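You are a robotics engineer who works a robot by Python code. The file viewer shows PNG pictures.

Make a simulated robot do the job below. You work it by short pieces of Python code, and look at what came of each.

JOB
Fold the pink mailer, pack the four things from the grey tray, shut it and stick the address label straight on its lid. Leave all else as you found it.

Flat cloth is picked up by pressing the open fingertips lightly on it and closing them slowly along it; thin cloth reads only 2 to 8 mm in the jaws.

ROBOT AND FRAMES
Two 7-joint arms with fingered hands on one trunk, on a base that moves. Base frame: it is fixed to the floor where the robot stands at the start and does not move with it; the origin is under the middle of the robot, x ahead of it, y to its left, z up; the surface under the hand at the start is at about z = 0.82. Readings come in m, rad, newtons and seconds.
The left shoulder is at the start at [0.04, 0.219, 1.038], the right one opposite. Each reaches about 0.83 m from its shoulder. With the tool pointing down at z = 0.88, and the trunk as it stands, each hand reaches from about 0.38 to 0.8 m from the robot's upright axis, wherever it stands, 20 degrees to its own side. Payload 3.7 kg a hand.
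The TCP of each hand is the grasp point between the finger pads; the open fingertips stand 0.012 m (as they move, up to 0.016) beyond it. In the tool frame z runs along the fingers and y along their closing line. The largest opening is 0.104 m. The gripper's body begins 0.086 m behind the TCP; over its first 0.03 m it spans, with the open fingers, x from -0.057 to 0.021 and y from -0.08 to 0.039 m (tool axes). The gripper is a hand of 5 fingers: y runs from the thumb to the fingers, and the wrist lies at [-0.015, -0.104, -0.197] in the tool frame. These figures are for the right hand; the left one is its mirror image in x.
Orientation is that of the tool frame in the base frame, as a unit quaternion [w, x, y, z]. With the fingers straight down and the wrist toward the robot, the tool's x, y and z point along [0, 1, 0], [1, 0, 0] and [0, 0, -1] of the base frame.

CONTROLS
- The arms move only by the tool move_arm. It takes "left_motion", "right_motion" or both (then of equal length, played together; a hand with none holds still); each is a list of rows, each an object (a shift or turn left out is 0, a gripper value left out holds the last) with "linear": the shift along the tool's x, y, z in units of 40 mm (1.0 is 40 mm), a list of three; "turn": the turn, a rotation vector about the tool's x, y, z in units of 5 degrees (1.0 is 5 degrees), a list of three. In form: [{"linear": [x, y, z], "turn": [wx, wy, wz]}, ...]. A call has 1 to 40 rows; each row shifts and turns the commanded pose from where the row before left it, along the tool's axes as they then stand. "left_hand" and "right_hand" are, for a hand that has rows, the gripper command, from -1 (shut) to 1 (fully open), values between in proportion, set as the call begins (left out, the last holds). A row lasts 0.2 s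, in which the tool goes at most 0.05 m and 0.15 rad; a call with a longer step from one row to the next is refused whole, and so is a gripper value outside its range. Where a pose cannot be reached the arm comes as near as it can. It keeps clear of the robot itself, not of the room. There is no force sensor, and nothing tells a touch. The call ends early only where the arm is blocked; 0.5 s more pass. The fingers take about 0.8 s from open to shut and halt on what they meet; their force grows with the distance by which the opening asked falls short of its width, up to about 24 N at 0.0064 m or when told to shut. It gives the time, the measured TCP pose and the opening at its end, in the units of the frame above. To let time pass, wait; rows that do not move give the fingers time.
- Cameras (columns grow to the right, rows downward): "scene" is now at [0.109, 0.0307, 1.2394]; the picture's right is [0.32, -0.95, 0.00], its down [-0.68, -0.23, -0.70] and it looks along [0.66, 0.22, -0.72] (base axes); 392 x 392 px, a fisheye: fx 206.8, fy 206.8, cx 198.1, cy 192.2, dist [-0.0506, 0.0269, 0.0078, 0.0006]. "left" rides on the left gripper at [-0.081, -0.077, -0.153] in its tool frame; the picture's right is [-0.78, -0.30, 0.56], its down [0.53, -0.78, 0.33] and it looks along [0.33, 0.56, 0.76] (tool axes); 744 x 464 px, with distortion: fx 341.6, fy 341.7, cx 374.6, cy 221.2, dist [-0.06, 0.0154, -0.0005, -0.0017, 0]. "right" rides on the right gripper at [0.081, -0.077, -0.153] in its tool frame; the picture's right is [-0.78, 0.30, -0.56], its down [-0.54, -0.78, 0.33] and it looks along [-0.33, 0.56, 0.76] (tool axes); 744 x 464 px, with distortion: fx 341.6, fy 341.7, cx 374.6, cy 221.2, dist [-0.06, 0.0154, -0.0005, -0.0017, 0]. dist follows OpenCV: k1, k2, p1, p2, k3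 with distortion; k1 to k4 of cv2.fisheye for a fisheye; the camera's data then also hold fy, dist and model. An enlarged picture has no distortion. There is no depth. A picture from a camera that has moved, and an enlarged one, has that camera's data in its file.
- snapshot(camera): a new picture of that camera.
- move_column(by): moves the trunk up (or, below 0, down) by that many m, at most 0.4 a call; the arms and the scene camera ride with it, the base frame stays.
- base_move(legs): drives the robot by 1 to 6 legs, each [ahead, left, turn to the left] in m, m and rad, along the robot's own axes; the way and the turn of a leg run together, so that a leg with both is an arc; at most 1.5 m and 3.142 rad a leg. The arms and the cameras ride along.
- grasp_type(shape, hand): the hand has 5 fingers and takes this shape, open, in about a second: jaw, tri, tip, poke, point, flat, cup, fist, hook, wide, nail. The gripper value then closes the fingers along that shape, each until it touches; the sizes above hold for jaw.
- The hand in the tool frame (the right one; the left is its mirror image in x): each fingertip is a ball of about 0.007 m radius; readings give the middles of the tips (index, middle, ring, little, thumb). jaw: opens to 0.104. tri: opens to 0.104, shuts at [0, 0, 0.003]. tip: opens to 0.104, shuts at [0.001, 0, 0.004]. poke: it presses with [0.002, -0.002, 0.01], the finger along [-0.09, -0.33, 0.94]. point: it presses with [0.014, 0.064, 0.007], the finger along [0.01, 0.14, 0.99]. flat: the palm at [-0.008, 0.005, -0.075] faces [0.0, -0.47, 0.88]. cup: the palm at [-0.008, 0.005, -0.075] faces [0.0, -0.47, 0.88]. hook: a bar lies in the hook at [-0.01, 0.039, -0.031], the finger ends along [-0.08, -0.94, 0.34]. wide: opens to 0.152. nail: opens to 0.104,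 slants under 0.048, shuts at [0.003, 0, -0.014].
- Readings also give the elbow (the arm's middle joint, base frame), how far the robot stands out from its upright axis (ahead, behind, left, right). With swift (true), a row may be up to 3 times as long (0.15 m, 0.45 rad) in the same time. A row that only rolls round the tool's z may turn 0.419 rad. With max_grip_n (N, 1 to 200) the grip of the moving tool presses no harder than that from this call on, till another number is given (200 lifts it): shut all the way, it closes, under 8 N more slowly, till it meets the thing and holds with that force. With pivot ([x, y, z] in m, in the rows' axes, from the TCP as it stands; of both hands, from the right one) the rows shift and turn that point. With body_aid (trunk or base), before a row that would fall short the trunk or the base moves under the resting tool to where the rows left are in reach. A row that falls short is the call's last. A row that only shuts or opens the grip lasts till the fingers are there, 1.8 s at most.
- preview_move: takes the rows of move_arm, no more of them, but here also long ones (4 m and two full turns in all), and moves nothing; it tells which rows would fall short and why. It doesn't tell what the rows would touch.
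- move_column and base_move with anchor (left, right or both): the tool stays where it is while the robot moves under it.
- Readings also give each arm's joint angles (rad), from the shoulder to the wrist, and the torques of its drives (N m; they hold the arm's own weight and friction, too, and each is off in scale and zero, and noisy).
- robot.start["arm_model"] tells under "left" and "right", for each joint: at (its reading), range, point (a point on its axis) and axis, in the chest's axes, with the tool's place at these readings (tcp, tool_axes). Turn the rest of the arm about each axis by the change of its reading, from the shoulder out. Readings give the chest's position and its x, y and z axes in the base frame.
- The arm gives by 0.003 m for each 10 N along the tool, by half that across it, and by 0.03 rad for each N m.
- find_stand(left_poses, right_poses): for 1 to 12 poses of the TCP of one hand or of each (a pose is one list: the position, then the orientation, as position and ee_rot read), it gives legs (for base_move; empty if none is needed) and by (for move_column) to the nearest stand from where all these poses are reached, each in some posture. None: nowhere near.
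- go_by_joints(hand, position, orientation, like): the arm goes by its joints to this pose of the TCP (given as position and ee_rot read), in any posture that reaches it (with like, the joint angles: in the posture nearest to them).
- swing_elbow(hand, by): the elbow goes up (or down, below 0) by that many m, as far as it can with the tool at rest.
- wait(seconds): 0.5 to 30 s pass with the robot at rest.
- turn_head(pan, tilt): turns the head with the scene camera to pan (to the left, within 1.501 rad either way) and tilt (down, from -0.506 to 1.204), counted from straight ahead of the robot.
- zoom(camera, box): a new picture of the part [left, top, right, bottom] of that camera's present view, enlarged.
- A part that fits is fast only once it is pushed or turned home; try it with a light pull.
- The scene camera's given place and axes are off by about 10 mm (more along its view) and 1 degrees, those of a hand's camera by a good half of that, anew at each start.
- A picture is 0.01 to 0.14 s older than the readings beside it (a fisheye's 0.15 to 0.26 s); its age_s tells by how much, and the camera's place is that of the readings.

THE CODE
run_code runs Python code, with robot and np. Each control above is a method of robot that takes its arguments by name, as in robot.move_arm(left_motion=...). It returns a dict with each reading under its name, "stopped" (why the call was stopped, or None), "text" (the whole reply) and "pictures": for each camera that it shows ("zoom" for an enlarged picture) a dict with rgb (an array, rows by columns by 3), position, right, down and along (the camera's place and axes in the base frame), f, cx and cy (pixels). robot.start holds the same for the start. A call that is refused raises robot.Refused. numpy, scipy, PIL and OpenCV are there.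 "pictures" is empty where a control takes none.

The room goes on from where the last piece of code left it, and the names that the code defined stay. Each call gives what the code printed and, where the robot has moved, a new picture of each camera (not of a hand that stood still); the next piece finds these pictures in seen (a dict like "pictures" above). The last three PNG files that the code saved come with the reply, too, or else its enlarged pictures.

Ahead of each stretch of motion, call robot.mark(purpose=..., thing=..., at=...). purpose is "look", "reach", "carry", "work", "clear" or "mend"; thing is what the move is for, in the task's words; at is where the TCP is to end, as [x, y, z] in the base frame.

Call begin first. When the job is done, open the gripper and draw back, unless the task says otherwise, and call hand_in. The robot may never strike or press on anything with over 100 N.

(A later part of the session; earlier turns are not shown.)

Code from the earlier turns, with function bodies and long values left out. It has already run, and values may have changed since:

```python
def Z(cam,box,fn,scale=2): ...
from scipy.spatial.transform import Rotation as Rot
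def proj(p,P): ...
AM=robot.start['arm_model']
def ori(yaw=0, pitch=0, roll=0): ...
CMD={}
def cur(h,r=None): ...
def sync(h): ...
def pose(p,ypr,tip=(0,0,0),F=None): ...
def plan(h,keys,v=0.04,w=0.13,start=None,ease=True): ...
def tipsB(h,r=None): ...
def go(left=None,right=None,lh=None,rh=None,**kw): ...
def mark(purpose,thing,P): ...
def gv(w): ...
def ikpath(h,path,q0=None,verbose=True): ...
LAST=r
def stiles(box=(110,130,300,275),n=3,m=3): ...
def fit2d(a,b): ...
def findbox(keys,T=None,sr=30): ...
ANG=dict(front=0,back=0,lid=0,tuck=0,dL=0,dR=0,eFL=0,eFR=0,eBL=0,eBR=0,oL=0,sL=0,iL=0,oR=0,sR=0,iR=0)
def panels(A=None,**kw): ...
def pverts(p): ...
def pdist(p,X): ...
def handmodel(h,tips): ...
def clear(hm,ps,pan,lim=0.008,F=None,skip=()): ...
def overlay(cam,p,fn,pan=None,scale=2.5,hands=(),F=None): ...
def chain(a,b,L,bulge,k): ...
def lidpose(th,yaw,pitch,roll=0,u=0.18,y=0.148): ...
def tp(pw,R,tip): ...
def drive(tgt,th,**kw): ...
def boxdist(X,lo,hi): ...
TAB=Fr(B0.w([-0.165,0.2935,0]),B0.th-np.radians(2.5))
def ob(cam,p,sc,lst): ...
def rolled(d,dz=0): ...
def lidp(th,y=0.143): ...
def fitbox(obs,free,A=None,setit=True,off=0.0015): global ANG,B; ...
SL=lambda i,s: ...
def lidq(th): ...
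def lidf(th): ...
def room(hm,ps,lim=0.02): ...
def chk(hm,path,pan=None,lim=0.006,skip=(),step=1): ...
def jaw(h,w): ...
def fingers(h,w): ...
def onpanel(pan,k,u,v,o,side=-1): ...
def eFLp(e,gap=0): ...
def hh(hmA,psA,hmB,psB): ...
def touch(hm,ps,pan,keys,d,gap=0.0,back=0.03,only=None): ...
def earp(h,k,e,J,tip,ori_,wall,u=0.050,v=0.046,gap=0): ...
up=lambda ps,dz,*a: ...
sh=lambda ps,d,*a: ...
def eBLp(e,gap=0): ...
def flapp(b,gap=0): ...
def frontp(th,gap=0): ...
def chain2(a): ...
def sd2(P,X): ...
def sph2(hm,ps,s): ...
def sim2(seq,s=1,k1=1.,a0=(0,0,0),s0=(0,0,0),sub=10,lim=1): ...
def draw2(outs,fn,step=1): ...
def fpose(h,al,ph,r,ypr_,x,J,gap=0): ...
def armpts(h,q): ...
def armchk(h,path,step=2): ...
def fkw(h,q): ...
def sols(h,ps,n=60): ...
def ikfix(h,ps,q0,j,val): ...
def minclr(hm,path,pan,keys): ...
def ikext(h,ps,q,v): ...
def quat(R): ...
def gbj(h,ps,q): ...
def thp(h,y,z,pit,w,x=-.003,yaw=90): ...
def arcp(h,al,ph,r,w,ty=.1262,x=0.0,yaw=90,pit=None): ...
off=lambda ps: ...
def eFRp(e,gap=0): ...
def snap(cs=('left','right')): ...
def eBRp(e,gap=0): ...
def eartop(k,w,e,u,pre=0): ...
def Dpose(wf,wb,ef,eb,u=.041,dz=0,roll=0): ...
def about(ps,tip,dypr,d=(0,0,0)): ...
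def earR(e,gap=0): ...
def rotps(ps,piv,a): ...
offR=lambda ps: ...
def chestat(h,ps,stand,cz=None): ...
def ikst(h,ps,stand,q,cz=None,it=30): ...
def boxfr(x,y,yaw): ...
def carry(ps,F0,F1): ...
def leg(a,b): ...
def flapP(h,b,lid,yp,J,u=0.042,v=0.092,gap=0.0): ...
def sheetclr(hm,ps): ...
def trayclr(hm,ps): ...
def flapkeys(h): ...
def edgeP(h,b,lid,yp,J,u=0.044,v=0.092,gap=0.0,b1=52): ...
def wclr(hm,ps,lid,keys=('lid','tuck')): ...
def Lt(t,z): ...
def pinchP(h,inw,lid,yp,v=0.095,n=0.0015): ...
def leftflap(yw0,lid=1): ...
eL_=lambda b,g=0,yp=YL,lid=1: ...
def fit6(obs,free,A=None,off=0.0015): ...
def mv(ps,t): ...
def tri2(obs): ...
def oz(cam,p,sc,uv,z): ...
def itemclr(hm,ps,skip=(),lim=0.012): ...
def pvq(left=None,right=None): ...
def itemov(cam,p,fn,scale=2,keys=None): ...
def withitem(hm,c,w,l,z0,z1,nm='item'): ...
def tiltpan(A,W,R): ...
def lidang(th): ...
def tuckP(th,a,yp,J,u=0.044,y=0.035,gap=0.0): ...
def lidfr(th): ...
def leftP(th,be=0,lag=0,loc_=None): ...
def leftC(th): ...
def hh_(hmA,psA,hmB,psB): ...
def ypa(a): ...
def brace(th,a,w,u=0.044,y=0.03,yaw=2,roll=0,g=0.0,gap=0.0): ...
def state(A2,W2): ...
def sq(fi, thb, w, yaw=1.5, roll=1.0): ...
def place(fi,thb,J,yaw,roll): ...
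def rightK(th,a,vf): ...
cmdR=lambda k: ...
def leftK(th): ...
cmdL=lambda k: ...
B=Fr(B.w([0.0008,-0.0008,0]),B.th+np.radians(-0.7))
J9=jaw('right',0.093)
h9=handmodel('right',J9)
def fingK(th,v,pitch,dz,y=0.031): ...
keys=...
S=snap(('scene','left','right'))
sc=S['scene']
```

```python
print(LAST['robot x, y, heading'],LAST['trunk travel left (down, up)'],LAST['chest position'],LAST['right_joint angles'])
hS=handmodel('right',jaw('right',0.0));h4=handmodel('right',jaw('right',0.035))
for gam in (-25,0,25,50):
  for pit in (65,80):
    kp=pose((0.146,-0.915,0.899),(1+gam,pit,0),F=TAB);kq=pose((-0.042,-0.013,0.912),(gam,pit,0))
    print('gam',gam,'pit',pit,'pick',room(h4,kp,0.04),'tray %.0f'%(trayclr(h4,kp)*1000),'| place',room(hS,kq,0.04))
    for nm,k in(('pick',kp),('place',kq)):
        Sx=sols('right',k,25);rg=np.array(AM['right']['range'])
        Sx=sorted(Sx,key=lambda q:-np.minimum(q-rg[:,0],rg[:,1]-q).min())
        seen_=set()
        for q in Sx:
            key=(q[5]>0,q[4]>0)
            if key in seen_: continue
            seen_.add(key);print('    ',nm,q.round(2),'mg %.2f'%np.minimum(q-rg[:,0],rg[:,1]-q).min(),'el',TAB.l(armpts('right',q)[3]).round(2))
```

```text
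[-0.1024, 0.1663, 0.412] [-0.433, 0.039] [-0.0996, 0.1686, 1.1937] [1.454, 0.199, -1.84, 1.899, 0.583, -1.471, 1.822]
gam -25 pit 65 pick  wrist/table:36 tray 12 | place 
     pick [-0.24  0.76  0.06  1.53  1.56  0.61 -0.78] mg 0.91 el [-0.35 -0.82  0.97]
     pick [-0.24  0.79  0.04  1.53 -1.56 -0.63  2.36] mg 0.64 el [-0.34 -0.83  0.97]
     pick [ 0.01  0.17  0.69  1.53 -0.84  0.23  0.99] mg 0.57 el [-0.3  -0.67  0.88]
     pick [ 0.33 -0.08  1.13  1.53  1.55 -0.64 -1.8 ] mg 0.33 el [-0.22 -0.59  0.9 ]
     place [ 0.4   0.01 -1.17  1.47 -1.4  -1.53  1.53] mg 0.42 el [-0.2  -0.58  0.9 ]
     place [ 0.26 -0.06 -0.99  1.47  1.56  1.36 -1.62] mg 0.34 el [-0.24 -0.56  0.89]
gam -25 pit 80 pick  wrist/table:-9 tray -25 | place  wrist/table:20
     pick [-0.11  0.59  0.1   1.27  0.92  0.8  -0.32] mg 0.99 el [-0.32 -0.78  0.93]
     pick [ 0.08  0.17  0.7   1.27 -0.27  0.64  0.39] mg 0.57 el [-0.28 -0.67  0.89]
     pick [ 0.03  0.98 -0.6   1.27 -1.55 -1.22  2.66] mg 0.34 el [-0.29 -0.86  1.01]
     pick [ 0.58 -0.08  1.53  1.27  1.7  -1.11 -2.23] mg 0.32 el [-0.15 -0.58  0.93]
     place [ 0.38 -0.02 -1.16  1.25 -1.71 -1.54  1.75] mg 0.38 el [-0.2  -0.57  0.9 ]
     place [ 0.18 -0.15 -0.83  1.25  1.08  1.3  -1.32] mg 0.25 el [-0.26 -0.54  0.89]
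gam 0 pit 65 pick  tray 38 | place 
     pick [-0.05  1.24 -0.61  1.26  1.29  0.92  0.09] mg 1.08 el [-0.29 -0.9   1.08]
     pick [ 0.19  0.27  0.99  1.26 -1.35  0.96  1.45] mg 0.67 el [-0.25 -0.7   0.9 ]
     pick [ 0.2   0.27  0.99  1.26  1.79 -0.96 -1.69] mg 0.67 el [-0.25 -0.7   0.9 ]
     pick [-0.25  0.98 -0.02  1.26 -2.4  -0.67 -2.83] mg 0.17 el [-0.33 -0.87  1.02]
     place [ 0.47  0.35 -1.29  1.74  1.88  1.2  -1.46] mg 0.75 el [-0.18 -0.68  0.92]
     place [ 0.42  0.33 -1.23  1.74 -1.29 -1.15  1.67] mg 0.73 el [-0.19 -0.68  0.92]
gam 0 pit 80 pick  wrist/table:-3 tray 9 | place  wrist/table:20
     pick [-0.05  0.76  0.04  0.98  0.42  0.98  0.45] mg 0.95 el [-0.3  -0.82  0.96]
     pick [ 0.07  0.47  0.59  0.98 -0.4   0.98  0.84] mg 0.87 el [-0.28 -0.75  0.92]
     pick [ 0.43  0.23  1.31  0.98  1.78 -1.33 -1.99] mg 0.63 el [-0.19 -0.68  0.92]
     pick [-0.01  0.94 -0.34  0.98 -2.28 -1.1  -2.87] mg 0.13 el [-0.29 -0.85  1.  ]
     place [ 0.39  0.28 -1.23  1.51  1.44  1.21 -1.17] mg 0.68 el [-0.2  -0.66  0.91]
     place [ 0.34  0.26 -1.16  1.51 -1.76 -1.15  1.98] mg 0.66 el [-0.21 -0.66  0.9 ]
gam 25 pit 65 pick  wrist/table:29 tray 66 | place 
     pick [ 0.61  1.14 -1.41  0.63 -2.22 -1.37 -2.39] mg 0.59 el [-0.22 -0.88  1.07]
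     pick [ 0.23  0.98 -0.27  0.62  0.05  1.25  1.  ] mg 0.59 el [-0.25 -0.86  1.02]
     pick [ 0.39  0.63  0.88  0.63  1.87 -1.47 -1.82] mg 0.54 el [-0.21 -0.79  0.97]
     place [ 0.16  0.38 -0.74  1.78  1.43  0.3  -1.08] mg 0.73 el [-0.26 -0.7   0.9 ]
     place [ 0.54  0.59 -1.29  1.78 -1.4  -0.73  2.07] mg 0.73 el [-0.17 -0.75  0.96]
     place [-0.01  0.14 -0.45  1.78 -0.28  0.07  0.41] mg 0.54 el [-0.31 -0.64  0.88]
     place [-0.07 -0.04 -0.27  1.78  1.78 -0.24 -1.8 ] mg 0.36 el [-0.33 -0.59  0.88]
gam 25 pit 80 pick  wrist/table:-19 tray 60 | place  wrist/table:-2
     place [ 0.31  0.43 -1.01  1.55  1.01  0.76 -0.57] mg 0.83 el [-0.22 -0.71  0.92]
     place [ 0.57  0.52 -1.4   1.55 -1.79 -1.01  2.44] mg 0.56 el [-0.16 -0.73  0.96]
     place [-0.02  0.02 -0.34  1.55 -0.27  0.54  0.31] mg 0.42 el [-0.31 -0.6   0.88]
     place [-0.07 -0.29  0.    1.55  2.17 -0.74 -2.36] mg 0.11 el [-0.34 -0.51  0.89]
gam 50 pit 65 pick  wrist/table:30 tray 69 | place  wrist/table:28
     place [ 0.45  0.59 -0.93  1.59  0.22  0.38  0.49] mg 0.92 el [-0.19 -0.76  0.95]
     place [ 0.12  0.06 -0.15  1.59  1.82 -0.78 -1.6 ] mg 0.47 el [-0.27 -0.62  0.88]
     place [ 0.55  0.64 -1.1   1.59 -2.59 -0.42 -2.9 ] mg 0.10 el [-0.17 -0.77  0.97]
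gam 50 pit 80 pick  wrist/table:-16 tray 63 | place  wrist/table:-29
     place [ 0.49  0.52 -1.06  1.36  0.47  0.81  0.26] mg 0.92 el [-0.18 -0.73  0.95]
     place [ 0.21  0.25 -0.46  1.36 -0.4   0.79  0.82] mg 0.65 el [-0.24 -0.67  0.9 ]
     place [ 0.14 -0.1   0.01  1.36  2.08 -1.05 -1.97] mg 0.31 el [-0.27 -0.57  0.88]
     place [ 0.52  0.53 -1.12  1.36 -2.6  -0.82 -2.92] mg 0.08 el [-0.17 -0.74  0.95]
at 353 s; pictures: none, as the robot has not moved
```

```python
def labR(yaw,tilt,gam,F=None,roll=0):
    # label frame yaw (in F), far end tilted down by tilt, hand turned by gam within the label's plane
    F=F or B;return F.R@Rot.from_euler('z',yaw,degrees=True).as_matrix()@Rot.from_euler('y',tilt,degrees=True).as_matrix()@Rot.from_euler('x',roll,degrees=True).as_matrix()@ori(gam,90,0)
def route(gam,tilt):
    c=CMD['right']
    K1=pose((-0.10,0.02,0.955),(-1,16,0));K2=pose((0.045,-0.56,0.985),(0,42,0),F=TAB)
    K3=(TAB.w([0.05,-0.83,0.95]),labR(1,tilt+10,gam,TAB));K4=(TAB.w([0.095,-0.905,0.899]),labR(1,tilt,gam,TAB));K5=(TAB.w([0.145,-0.915,0.899]),labR(1,tilt,gam,TAB))
    K6=(TAB.w([0.10,-0.90,0.95]),labR(1,tilt,gam,TAB));K7=(B.w([-0.05,-0.013,0.97]),labR(0,tilt,gam));K8=(B.w([-0.042,-0.013,0.912]),labR(0,12,gam))
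    return plan('right',[K1,K2,K3,K4,K5],v=0.045),plan('right',[K6,K7,K8],start=K5,v=0.045),K5,K8
for gam,tilt in [(0,20),(-10,20),(-18,20)]:
    p1,p2,K5,K8=route(gam,tilt);print(gam,len(p1),len(p2),room(h4,K5,0.05),'tray %.0f'%(1000*trayclr(h4,K5)),room(hS,K8,0.05))
    q=ikpath('right',p1);print(q.round(2));q=ikpath('right',p2,q);print(q.round(2))
    print(pvq(right=p1));print(pvq(right=(p1+p2[1::2]+[p2[-1]])[:40]))
```

```text
0 19 21  wrist/table:26 tray 27  wrist/table:25
right 0.45(j6) 0.35(j6) 0.27(j6) 0.21(j6) 0.12(j4) 0.02(j4) X0.00(j4) X0.00(j4) X0.00(j4) 0.00(j4) 0.08(j4) 0.19(j4) 0.31(j4) 0.28(j7) 0.14(j7) 0.01(j7) X0.00(j7) X0.00(j7) X0.00(j7)
[ 0.38  1.28 -1.26  1.19 -1.64 -1.19  3.  ]
right X0.00(j7) X0.00(j7) X0.00(j7) 0.00(j7) 0.09(j7) 0.21(j7) 0.34(j7) 0.50(j7) 0.44(j4) 0.39(j4) 0.37(j4) 0.38(j4) 0.40(j4) 0.44(j4) 0.50(j4) 0.55(j4) 0.60(j4) 0.63(j4) 0.67(j2) 0.67(j2) 0.67(j2)
[ 0.33  0.26 -1.15  1.54 -1.71 -1.13  1.94]
right hand would fall short: row 7, 8, 9, 10, 11, 12, 13 (row 7: joint 4 at its end (1 is at the shoulder); short by 0.033 m and 0.052 rad; another posture of the arm rea
right hand would fall short: row 7, 8, 9, 10, 11, 12, 13, 14, 15, 26 (row 7: joint 4 at its end (1 is at the shoulder); short by 0.033 m and 0.052 rad; another posture of
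-10 19 21  wrist/table:26 tray 11  wrist/table:28
right 0.45(j6) 0.35(j6) 0.27(j6) 0.21(j6) 0.12(j4) 0.02(j4) X0.00(j4) X0.00(j4) X0.00(j4) X0.00(j4) 0.06(j4) 0.15(j4) 0.25(j4) 0.38(j4) 0.41(j7) 0.27(j7) 0.15(j7) 0.10(j7) 0.08(j7)
[ 0.19  1.26 -0.99  1.32 -1.52 -1.14  2.92]
right 0.11(j7) 0.16(j7) 0.20(j7) 0.27(j7) 0.36(j7) 0.48(j7) 0.53(j4) 0.46(j4) 0.40(j4) 0.37(j4) 0.37(j4) 0.39(j4) 0.43(j4) 0.49(j4) 0.55(j4) 0.61(j4) 0.58(j2) 0.56(j2) 0.56(j2) 0.57(j2) 0.56(j2)
[ 0.32  0.16 -1.13  1.47 -1.72 -1.25  1.8 ]
right hand would fall short: row 7, 8, 9, 10, 11 (row 7: joint 4 at its end (1 is at the shoulder); short by 0.033 m and 0.052 rad; another posture of the arm reaches the
right hand would fall short: row 7, 8, 9, 10, 11, 12, 13, 14, 15 (row 7: joint 4 at its end (1 is at the shoulder); short by 0.033 m and 0.052 rad; another posture of the
-18 19 21  wrist/table:24 tray -2  wrist/table:27
right 0.45(j6) 0.35(j6) 0.27(j6) 0.21(j6) 0.12(j4) 0.02(j4) X0.00(j4) X0.00(j4) X0.00(j4) X0.00(j4) 0.04(j4) 0.12(j4) 0.22(j4) 0.33(j4) 0.47(j4) 0.47(j7) 0.35(j7) 0.32(j7) 0.31(j7)
[ 0.1   1.22 -0.86  1.39 -1.42 -1.14  2.69]
right 0.34(j7) 0.38(j7) 0.42(j7) 0.49(j7) 0.58(j7) 0.57(j4) 0.49(j4) 0.43(j4) 0.39(j4) 0.38(j4) 0.39(j4) 0.42(j4) 0.47(j4) 0.54(j4) 0.60(j2) 0.54(j2) 0.50(j2) 0.48(j2) 0.48(j2) 0.48(j2) 0.47(j2)
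[ 0.32  0.07 -1.12  1.39 -1.73 -1.35  1.71]
right hand would fall short: row 7, 8, 9, 10 (row 7: joint 4 at its end (1 is at the shoulder); short by 0.033 m and 0.052 rad; another posture of the arm reaches the las
right hand would fall short: row 7, 8, 9, 10, 11, 12, 13, 14 (row 7: joint 4 at its end (1 is at the shoulder); short by 0.033 m and 0.052 rad; another posture of the arm
at 353 s; pictures: scene
```

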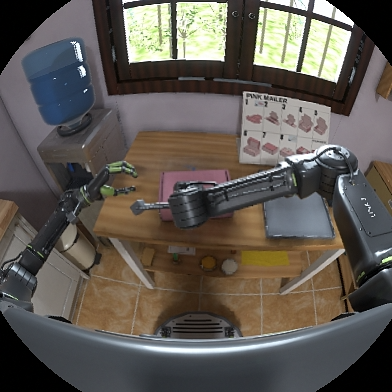

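```python
def obst(hm,ps,lim=0.04):
    X=TAB.l(ps[0]+hm[0]@ps[1].T);s=''
    for nm,lo,hi in[('table',[0,-1.05,.78],[.6,0,.8205]),('tray',[.02,-.84,.82],[.325,-.56,.842]),('disp',[.158,-.985,.82],[.285,-.85,.898])]:
        d=boxdist(X,np.array(lo),np.array(hi))-hm[1]
        if d.min()<lim: s+=' %s/%s:%.0f'%(hm[2][d.argmin()],nm,d.min()*1000)
    X=B.l(ps[0]+hm[0]@ps[1].T);d=boxdist(X,np.array([-.076,-.119,.82]),np.array([.076,.119,.897]))-hm[1]
    if d.min()<lim: s+=' %s/box:%.0f'%(hm[2][d.argmin()],d.min()*1000)
    return s
gam=-12
K1=pose((-0.085,0.025,0.94),(-1,14,0));K2=pose((0.16,-0.56,0.975),(-2,42,0),F=TAB)
K3=(TAB.w([0.10,-0.86,0.975]),labR(1,36,gam,TAB));K4=(TAB.w([0.10,-0.905,0.903]),labR(1,21,gam,TAB));K5=(TAB.w([0.145,-0.915,0.899]),labR(1,20,gam,TAB))
p1=plan('right',[K1,K2,K3],v=0.045);p2=plan('right',[K4,K5],start=K3,v=0.03)
q=ikpath('right',p1+p2)
for k in (p1+p2)[::2]+[K5]: print(TAB.l(k[0]).round(3),obst(h4,k))
print(pvq(right=p1+p2));armchk('right',p1+p2,4)
def camat(h,ps):
    m=-1 if h=='left' else 1;R=ps[1];f=lambda v:R@(np.array(v)/np.linalg.norm(v))
    p=dict(S[h]);p.update(position=ps[0]+R@[.081*m,-.077,-.153],right=f([-.78,.30*m,-.56*m]),down=f([-.54*m,-.78,.33]),along=f([-.33*m,.56,.76]));return p
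LC=TAB.w(np.array([[.245,-.878,.899],[.247,-.954,.899],[.13,-.952,.899],[.128,-.876,.899]]))
for k in (K3,K4): pc=camat('right',k);print(TAB.l(pc['position']).round(3),proj(pc,LC).round().tolist())
```

```text
right 0.46(j6) 0.39(j6) 0.35(j6) 0.36(j6) 0.35(j4) 0.32(j4) 0.31(j4) 0.32(j4) 0.32(j4) 0.33(j4) 0.35(j4) 0.37(j4) 0.40(j4) 0.44(j4) 0.49(j4) 0.51(j7) 0.45(j7) 0.34(j7) 0.25(j7) 0.18(j7) 0.15(j7) 0.14(j7)
[ 0.068 -0.312  0.916]  middle/box:11
[ 0.089 -0.354  0.953] 
[ 0.122 -0.431  0.967] 
[ 0.152 -0.519  0.974] 
[ 0.163 -0.599  0.975] 
[ 0.159 -0.678  0.975] 
[ 0.141 -0.758  0.975] 
[ 0.11  -0.84   0.975] 
[ 0.099 -0.868  0.958] 
[ 0.099 -0.897  0.91 ] 
[ 0.127 -0.913  0.899]  wrist/table:36 index/disp:21
[ 0.145 -0.915  0.899]  wrist/table:26 cam/tray:26 thumb/disp:11
every row is in reach
0 el[-0.02 -0.63  1.14] wr[-0.07 -0.35  1.09]
4 el[-0.06 -0.75  1.1 ] wr[-0.06 -0.45  1.09]
8 el[-0.18 -0.86  1.08] wr[-0.05 -0.6   1.05]
12 el[-0.28 -0.91  1.16] wr[-0.08 -0.75  1.02]
16 el[-0.3  -0.92  1.2 ] wr[-0.12 -0.85  0.98]
20 el[-0.28 -0.9   1.1 ] wr[-0.09 -0.89  0.87]
[-0.055 -0.752  0.991] [[275.0, 287.0], [332.0, 323.0], [373.0, 406.0], [296.0, 368.0]]
[-0.054 -0.797  0.879] [[262.0, 234.0], [324.0, 279.0], [393.0, 314.0], [312.0, 253.0]]
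at 353 s; pictures: scene
```

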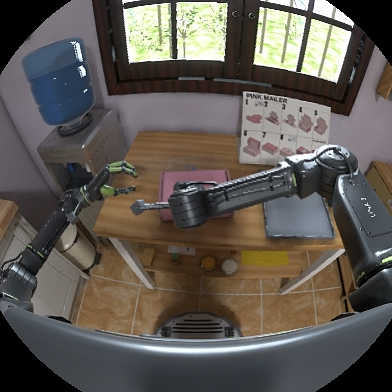

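```python
for p,t in [((0.10,-0.86,0.975),36),((0.09,-0.91,0.975),36),((0.085,-0.915,0.96),36),((0.07,-0.915,0.97),42),((0.09,-0.915,0.97),45)]:
    k=(TAB.w(p),labR(1,t,gam,TAB));pc=camat('right',k);print(p,t,TAB.l(pc['position']).round(3),proj(pc,LC).round().tolist(),'tips',proj(pc,k[0]+J9[[0,4]]@k[1].T).round().tolist(),obst(h9,k))
K3=(TAB.w([0.085,-0.912,0.965]),labR(1,40,gam,TAB))
p1=plan('right',[K1,K2,(TAB.w([0.125,-0.80,0.98]),labR(1,44,-8,TAB)),K3],v=0.045)
for k in p1[:4]+p1[4::3]: print(TAB.l(k[0]).round(3),obst(h9,k))
q=ikpath('right',p1+plan('right',[K4,K5],start=K3,v=0.03));print(len(p1),pvq(right=p1))
```

```text
(0.1, -0.86, 0.975) 36 [-0.055 -0.752  0.991] [[275.0, 287.0], [332.0, 323.0], [373.0, 406.0], [296.0, 368.0]] tips [[390.0, 206.0], [338.0, 386.0]] 
(0.09, -0.91, 0.975) 36 [-0.065 -0.802  0.991] [[230.0, 254.0], [294.0, 295.0], [321.0, 371.0], [229.0, 323.0]] tips [[390.0, 206.0], [338.0, 386.0]] 
(0.085, -0.915, 0.96) 36 [-0.07  -0.807  0.976] [[237.0, 236.0], [299.0, 279.0], [328.0, 348.0], [239.0, 296.0]] tips [[390.0, 206.0], [338.0, 386.0]] 
(0.07, -0.915, 0.97) 42 [-0.082 -0.807  1.002] [[242.0, 222.0], [301.0, 264.0], [318.0, 334.0], [234.0, 284.0]] tips [[390.0, 206.0], [338.0, 386.0]] 
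(0.09, -0.915, 0.97) 45 [-0.06  -0.807  1.009] [[247.0, 222.0], [308.0, 266.0], [323.0, 346.0], [235.0, 295.0]] tips [[390.0, 206.0], [338.0, 386.0]] 
[ 0.068 -0.312  0.917]  middle/box:17
[ 0.077 -0.329  0.943] 
[ 0.09  -0.356  0.953] 
[ 0.107 -0.393  0.961] 
[ 0.124 -0.435  0.967]  thumb/box:39
[ 0.161 -0.568  0.975] 
[ 0.151 -0.692  0.979] 
[ 0.121 -0.815  0.98 ] 
[ 0.085 -0.912  0.965] 
right 0.46(j6) 0.39(j6) 0.35(j6) 0.36(j6) 0.34(j4) 0.32(j4) 0.31(j4) 0.32(j4) 0.32(j4) 0.32(j4) 0.32(j4) 0.35(j4) 0.38(j4) 0.44(j4) 0.50(j4) 0.41(j7) 0.34(j7) 0.31(j7) 0.26(j7) 0.21(j7) 0.18(j7) 0.16(j7) 0.14(j7)
17 every row is in reach
at 353 s; pictures: scene
```

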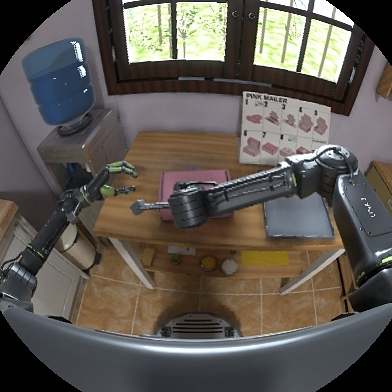

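```python
mark('reach','address label',K5[0])
r=go(right=p1)
```

```text
t 357.7 stopped None
  right [-0.1545 -0.5588  0.9643] [ -6.9  49.8 -11.8] w 0.0925 jaw err mm [ 1.4  0.8 -0.7] rot [0.2 0.2 0.2] 
    q [1.491, 1.82, -2.154, 1.887, -1.197, -0.667, 2.545] tq [2.92, 0.82, 7.21, 1.42, -0.04, -0.81, 0.14]
at 358 s; pictures: scene, right
```

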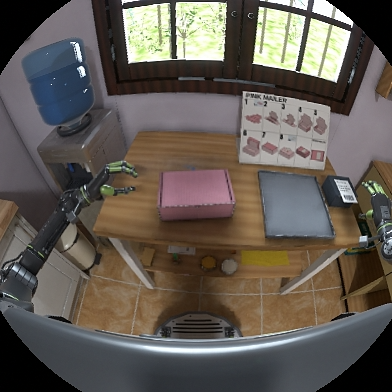

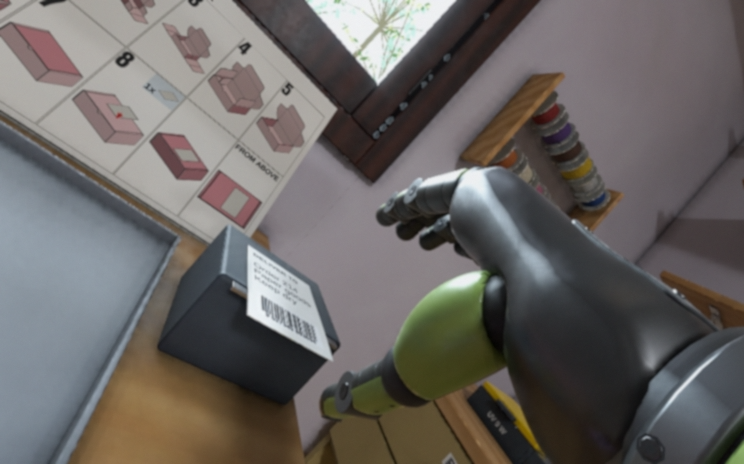

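```python
S=snap(('scene','left','right'))
pr=Z('right',[190,195,410,365],'a.png',2)
ps1=Z('scene',[315,160,375,220],'b.png',2.5)
pz=Z('left',[340,200,680,440],'c.png',2)
```

```text
at 358 s; pictures: a.png, b.png, c.png
```

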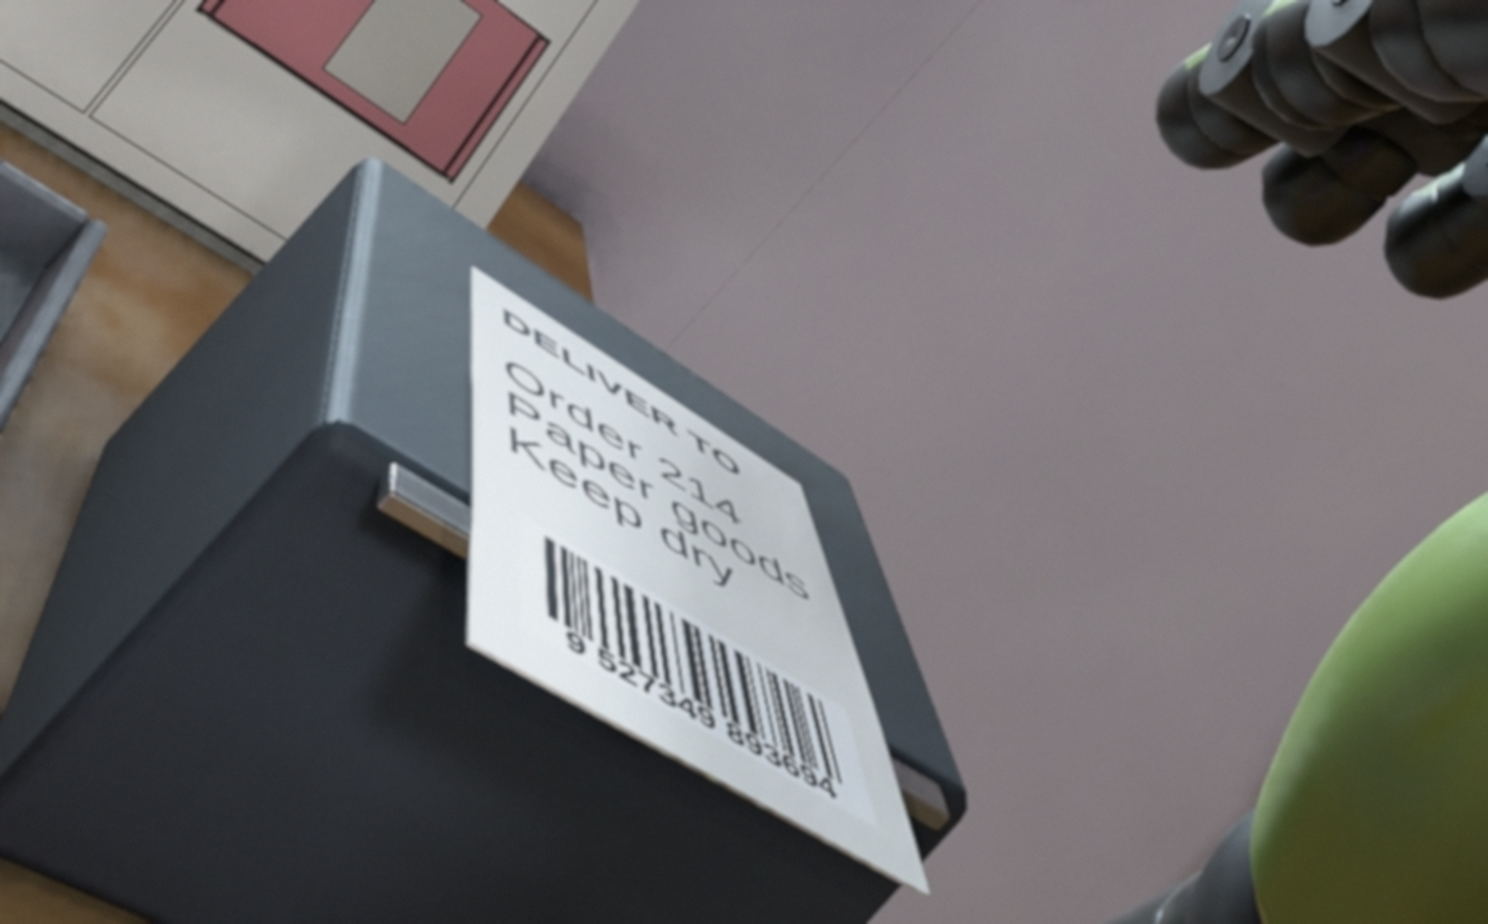

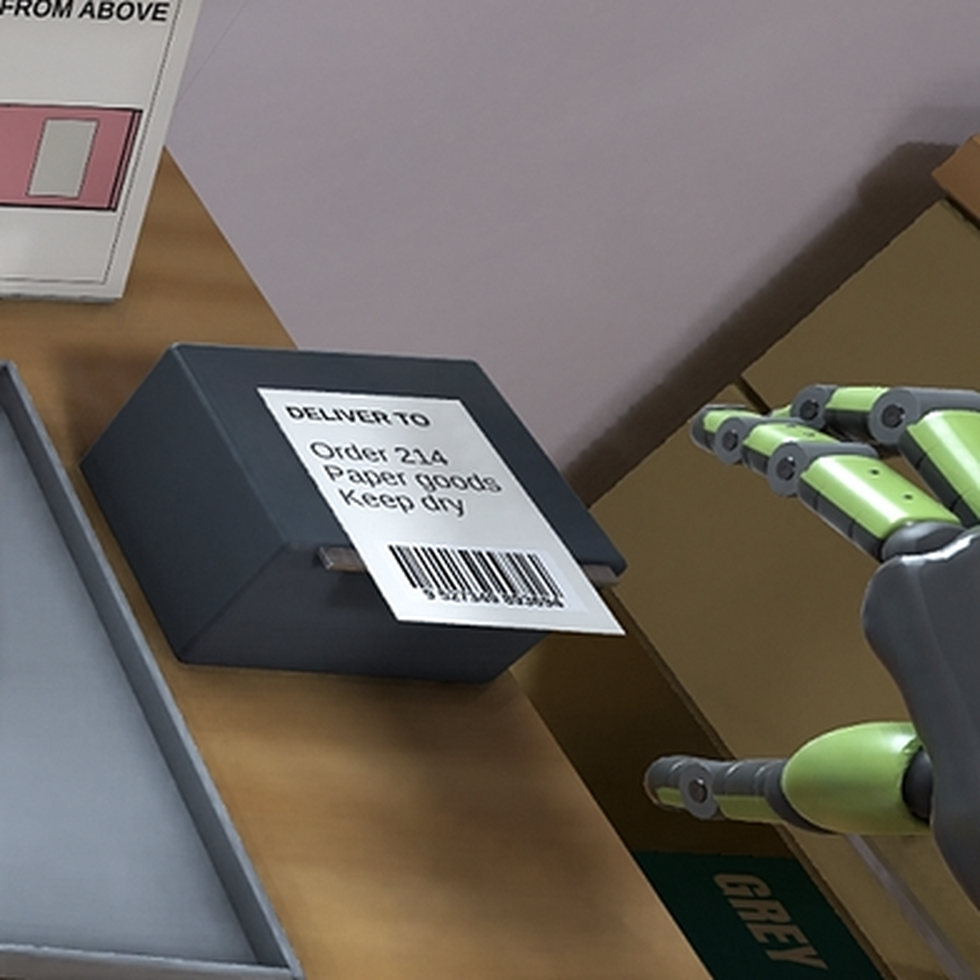

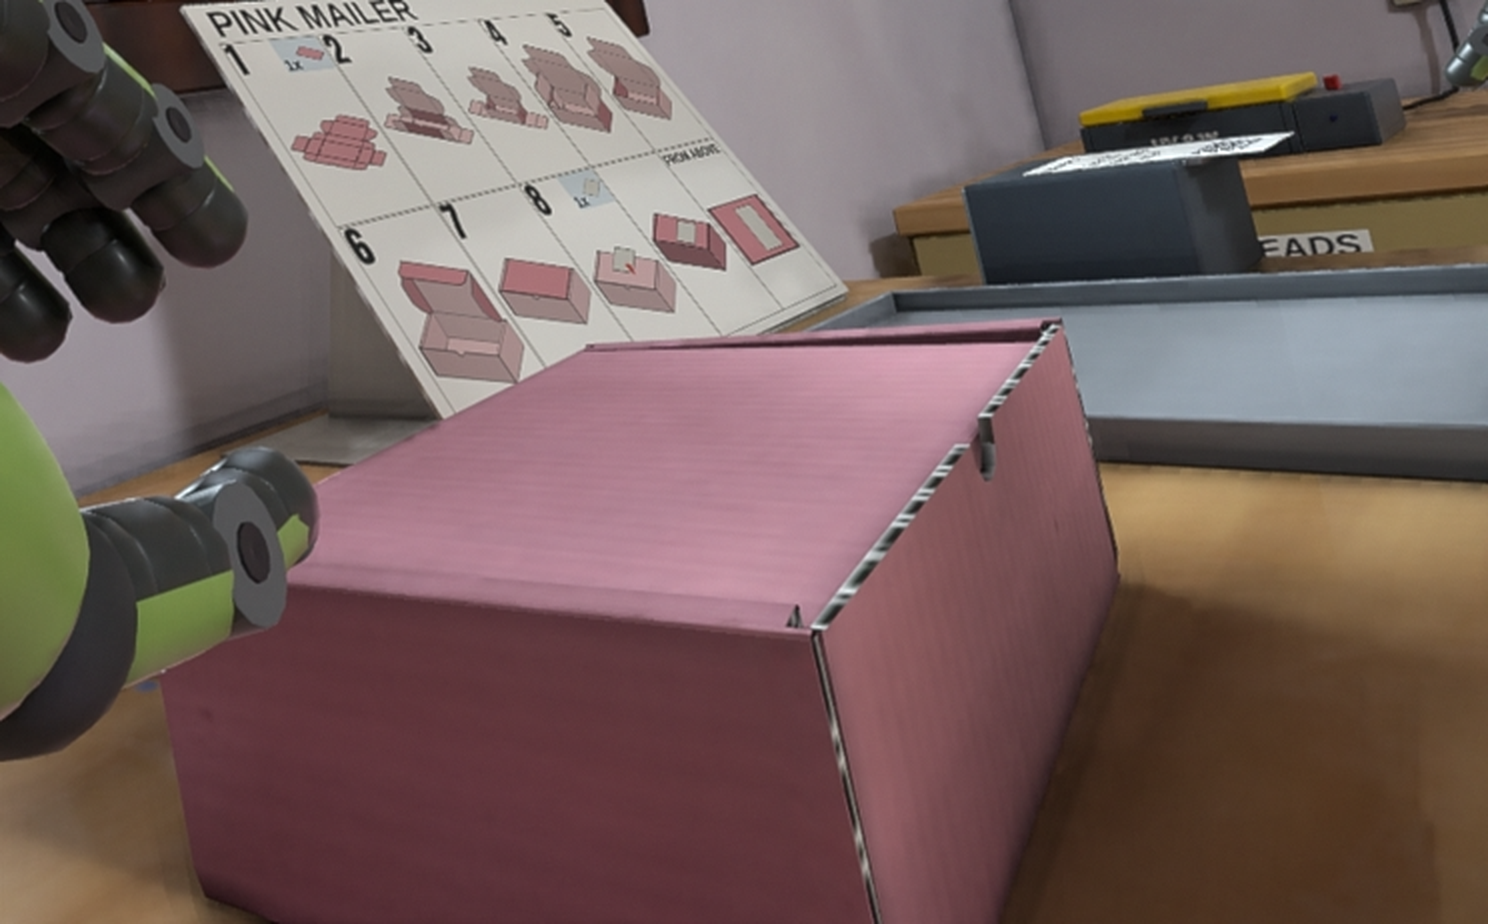

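```python
pts={'FL':((472,267),(258,389),(1023,175)),'FR':((801,484),(461,400),None),'NR':((930,895),(625,634),(1293,133)),'NL':((467,645),(399,620),(1256,153)),'barL':((392,464),(318,548),None),'dTopNL':((332,422),(290,547),None),'dBotNL':((0,805),(180,660),None)}
LP={}
for k,(a,b,c) in pts.items():
    o=[('right',pr,2,a),('scene',ps1,2.5,b)]
    X,e=tri2(o);LP[k]=X;s=''
    if c: X3,e3=tri2(o+[('left',pz,2,c)]);s='%s %.4f'%(TAB.l(X3).round(4),e3)
    print(k,TAB.l(X).round(4),'%.4f'%e,s)
d=lambda a,b:np.linalg.norm(LP[a]-LP[b])
print(d('FL','FR'),d('NL','NR'),d('FL','NL'),d('FR','NR'))
ax=TAB.l(LP['FL'])+TAB.l(LP['FR'])-TAB.l(LP['NL'])-TAB.l(LP['NR']);print('yaw',np.degrees(np.arctan2(ax[1],ax[0])))
psh=Z('right',[140,110,300,245],'a.png',2)
pbx=Z('scene',[145,155,245,225],'b.png',2.5)
```

```text
FL [ 0.2472 -0.8831  0.896 ] 0.0004 [ 0.2458 -0.8824  0.8971] 0.0008
FR [ 0.2463 -0.9588  0.8967] 0.0002 
NR [ 0.1318 -0.9571  0.8965] 0.0008 [ 0.132  -0.9573  0.8964] 0.0008
NL [ 0.1332 -0.8825  0.8953] 0.0006 [ 0.1347 -0.8832  0.8948] 0.0012
barL [ 0.1664 -0.8709  0.8944] 0.0010 
dTopNL [ 0.166  -0.8609  0.895 ] 0.0014 
dBotNL [ 0.1687 -0.8628  0.8244] 0.0026 
0.07573921746962563 0.07466566556817378 0.11397566963843334 0.11452478046190388
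yaw -0.5825890282812213
at 358 s; pictures: a.png, b.png
```

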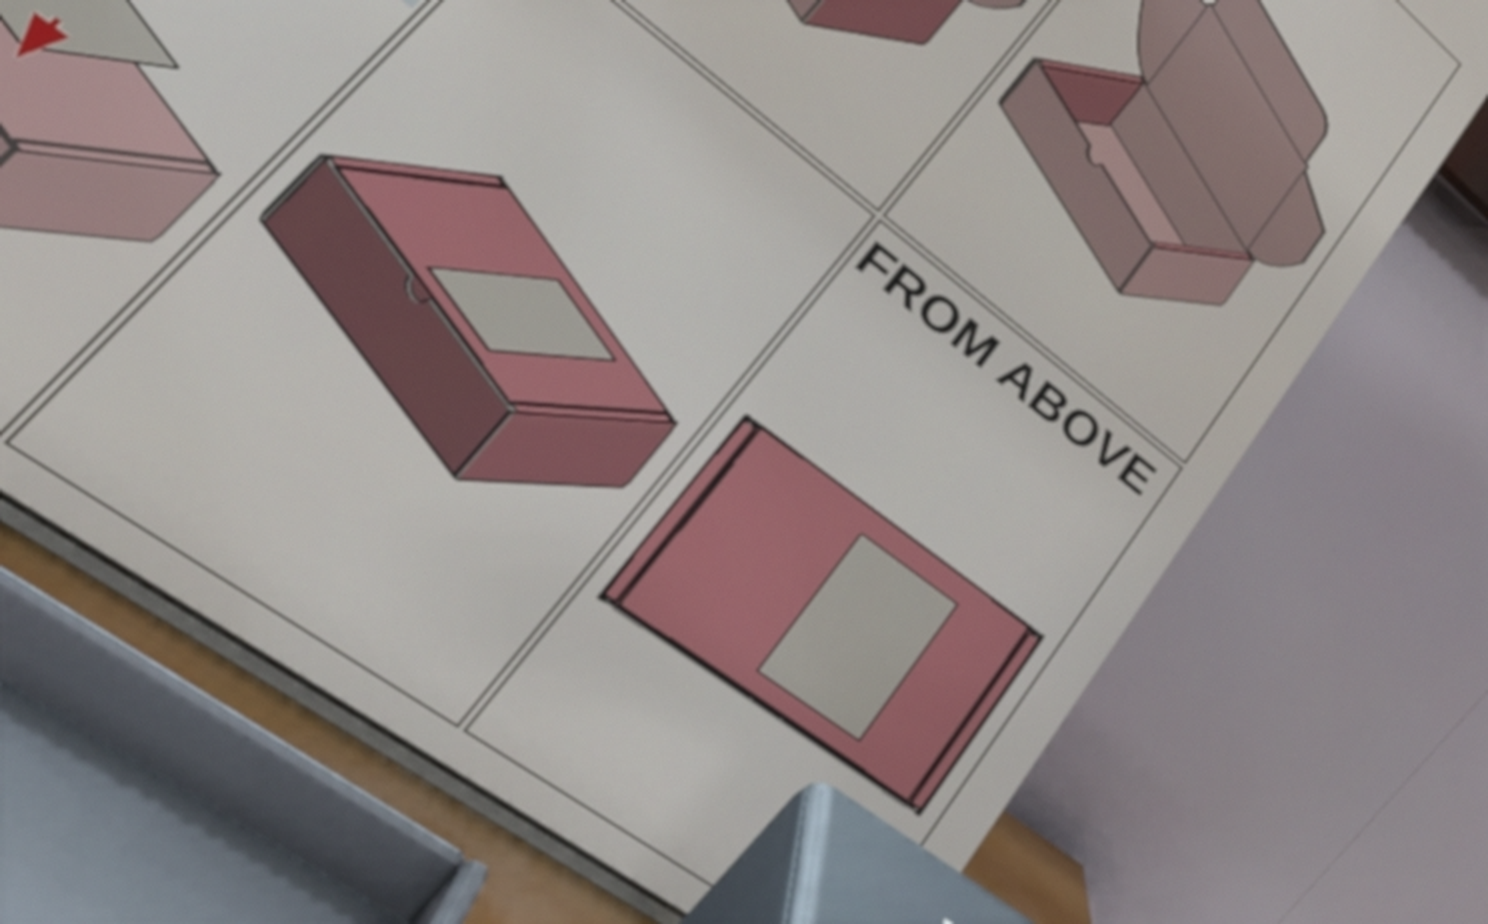

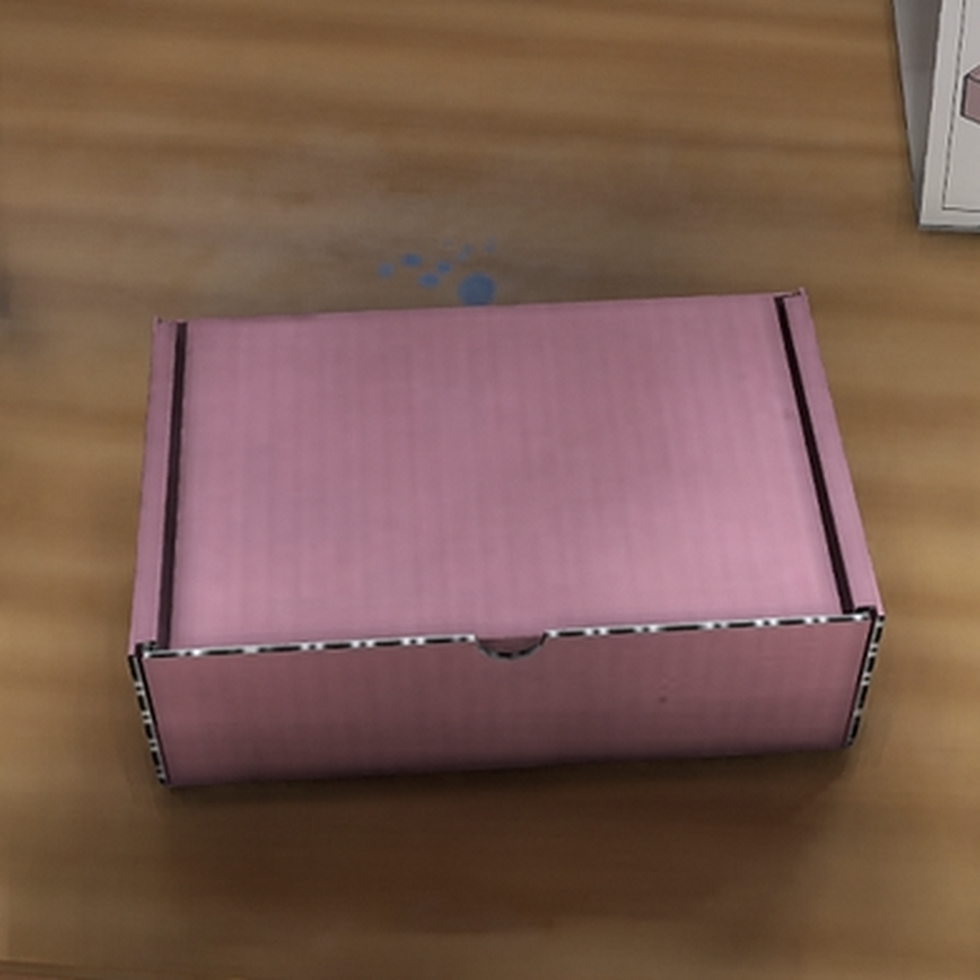

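```python
import cv2
H=cv2.getPerspectiveTransform(np.float32([(745,416),(1043,636),(918,813),(599,597)]),np.float32([(.0755,.1185),(.0755,-.1185),(-.0755,-.1185),(-.0755,.1185)]))
Q=cv2.perspectiveTransform(np.float32([[(862,534),(957,604),(860,741),(758,670)]]),H)[0];print(Q.round(4),Q.mean(0))
obs=ob('scene',pbx,2.5,[((128,656),'oL',(.0725,-.075,-.0015)),((885,615),'oR',(.0725,-.075,-.0015)),((160,784),'oL',(0,-.075,-.0015)),((854,746),'oR',(0,-.075,-.0015)),((155,318),'oL',(.0725,.075,-.0015)),((805,288),'oR',(.0725,.075,-.0015))])
obs+=ob('left',pz,2,[((1119,575),'oR',(0,-.075,0)),((1061,320),'oR',(.0725,-.075,-.0015)),((811,632),'oL',(.0725,-.075,-.0015)),((587,345),'oR',(.0725,.075,-.0015)),((204,897),'oL',(0,.075,-.0015))])
ANG.update(back=90,tuck=90);ANG['lid']=lidang(-1.8)
fitbox(obs,['x','y','th'])
print(TAB.l(B.w([0,0,0])),np.degrees(B.th-TAB.th))
for uv in [(187,322),(775,297),(843,612),(169,647)]: print(B.l(oz('scene',pbx,2.5,uv,0.8945)).round(4))
```

```text
[[ 0.0579  0.0171]
 [ 0.0576 -0.059 ]
 [-0.0575 -0.0605]
 [-0.0569  0.0174]] [ 0.0003 -0.0213]
{'x': 0.2, 'y': 0.5, 'th': 0.4} res [0.3 1.7 0.8 1.7 1.1 1.8 0.2 1.6 3.  2.2 1.5]
[ 0.1619 -0.3357  0.    ] 8.383296599806636
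[0.0733 0.1062 0.8945]
[ 0.0724 -0.1054  0.8945]
[-0.0725 -0.104   0.8945]
[-0.0719  0.1059  0.8945]
at 358 s; pictures: none, as the robot has not moved
```

```python
gam=-12;tilt=16
Rg=labR(-0.6,tilt,gam,TAB)
G=TAB.w([0.1475,-0.9195,0.8955])-Rg@np.array([0.001,0,0.003])
K5=(G,Rg);K4=(G+TAB.R@np.array([-0.04,0,0.003]),labR(-0.6,tilt+2,gam,TAB))
h3=handmodel('right',jaw('right',0.03))
p2=plan('right',[K4+(0.03,),K5+(0.018,)],v=0.03)
for k in p2: print(TAB.l(k[0]).round(3),obst(h3,k),TAB.l(k[0]+k[1]@jaw('right',0.03)[0]).round(3))
print(pvq(right=p2));q=ikpath('right',p2)
```

```text
[ 0.086 -0.914  0.951]  [ 0.103 -0.908  0.965]
[ 0.09  -0.916  0.925]  [ 0.106 -0.911  0.941]
[ 0.097 -0.918  0.907]  [ 0.111 -0.913  0.925]
[ 0.105 -0.92   0.899]  index/disp:38 [ 0.117 -0.915  0.918]
[ 0.117 -0.921  0.897]  wrist/table:31 index/disp:27 [ 0.129 -0.916  0.917]
[ 0.135 -0.92   0.896]  wrist/table:19 cam/tray:25 index/disp:14 [ 0.146 -0.915  0.916]
[ 0.144 -0.92   0.896]  wrist/table:12 cam/tray:15 thumb/disp:10 [ 0.156 -0.915  0.916]
every row is in reach
right 0.35(j7) 0.24(j7) 0.18(j7) 0.14(j7) 0.14(j7) 0.13(j7) 0.12(j7)
at 358 s; pictures: scene
```

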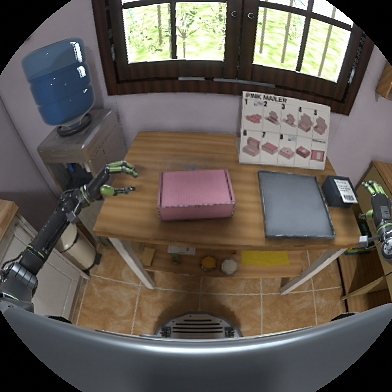

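```python
mark('reach','address label',K5[0])
r=go(right=p2,rh=gv(0.03),max_grip_n=18)
print(TAB.l(B.w(tipsB('right'))).round(4),TAB.l(cur('right')[0]))
pr=Z('right',[230,190,450,370],'a.png',2)
ps1=Z('scene',[315,160,375,220],'b.png',2.5)
```

```text
t 360.2 stopped None
  right [-0.1011 -0.5735  0.8963] [ -9.3  74.  -11.3] w 0.0311 jaw err mm [ 1.3  1.8 -0.1] rot [ 0.2 -0.   0.4] 
    q [0.93, 1.204, -2.068, 1.255, -1.152, -1.501, 2.958] tq [7.98, 7.54, 4.89, -0.94, 0.1, -0.88, 0.17]
[[ 0.1568 -0.9128  0.9165]
 [ 0.1526 -0.9298  0.917 ]
 [ 0.1469 -0.9448  0.919 ]
 [ 0.133  -0.957   0.926 ]
 [ 0.1415 -0.9182  0.8732]] [ 0.1455 -0.9178  0.8963]
at 360 s; pictures: scene, right, a.png, b.png
```

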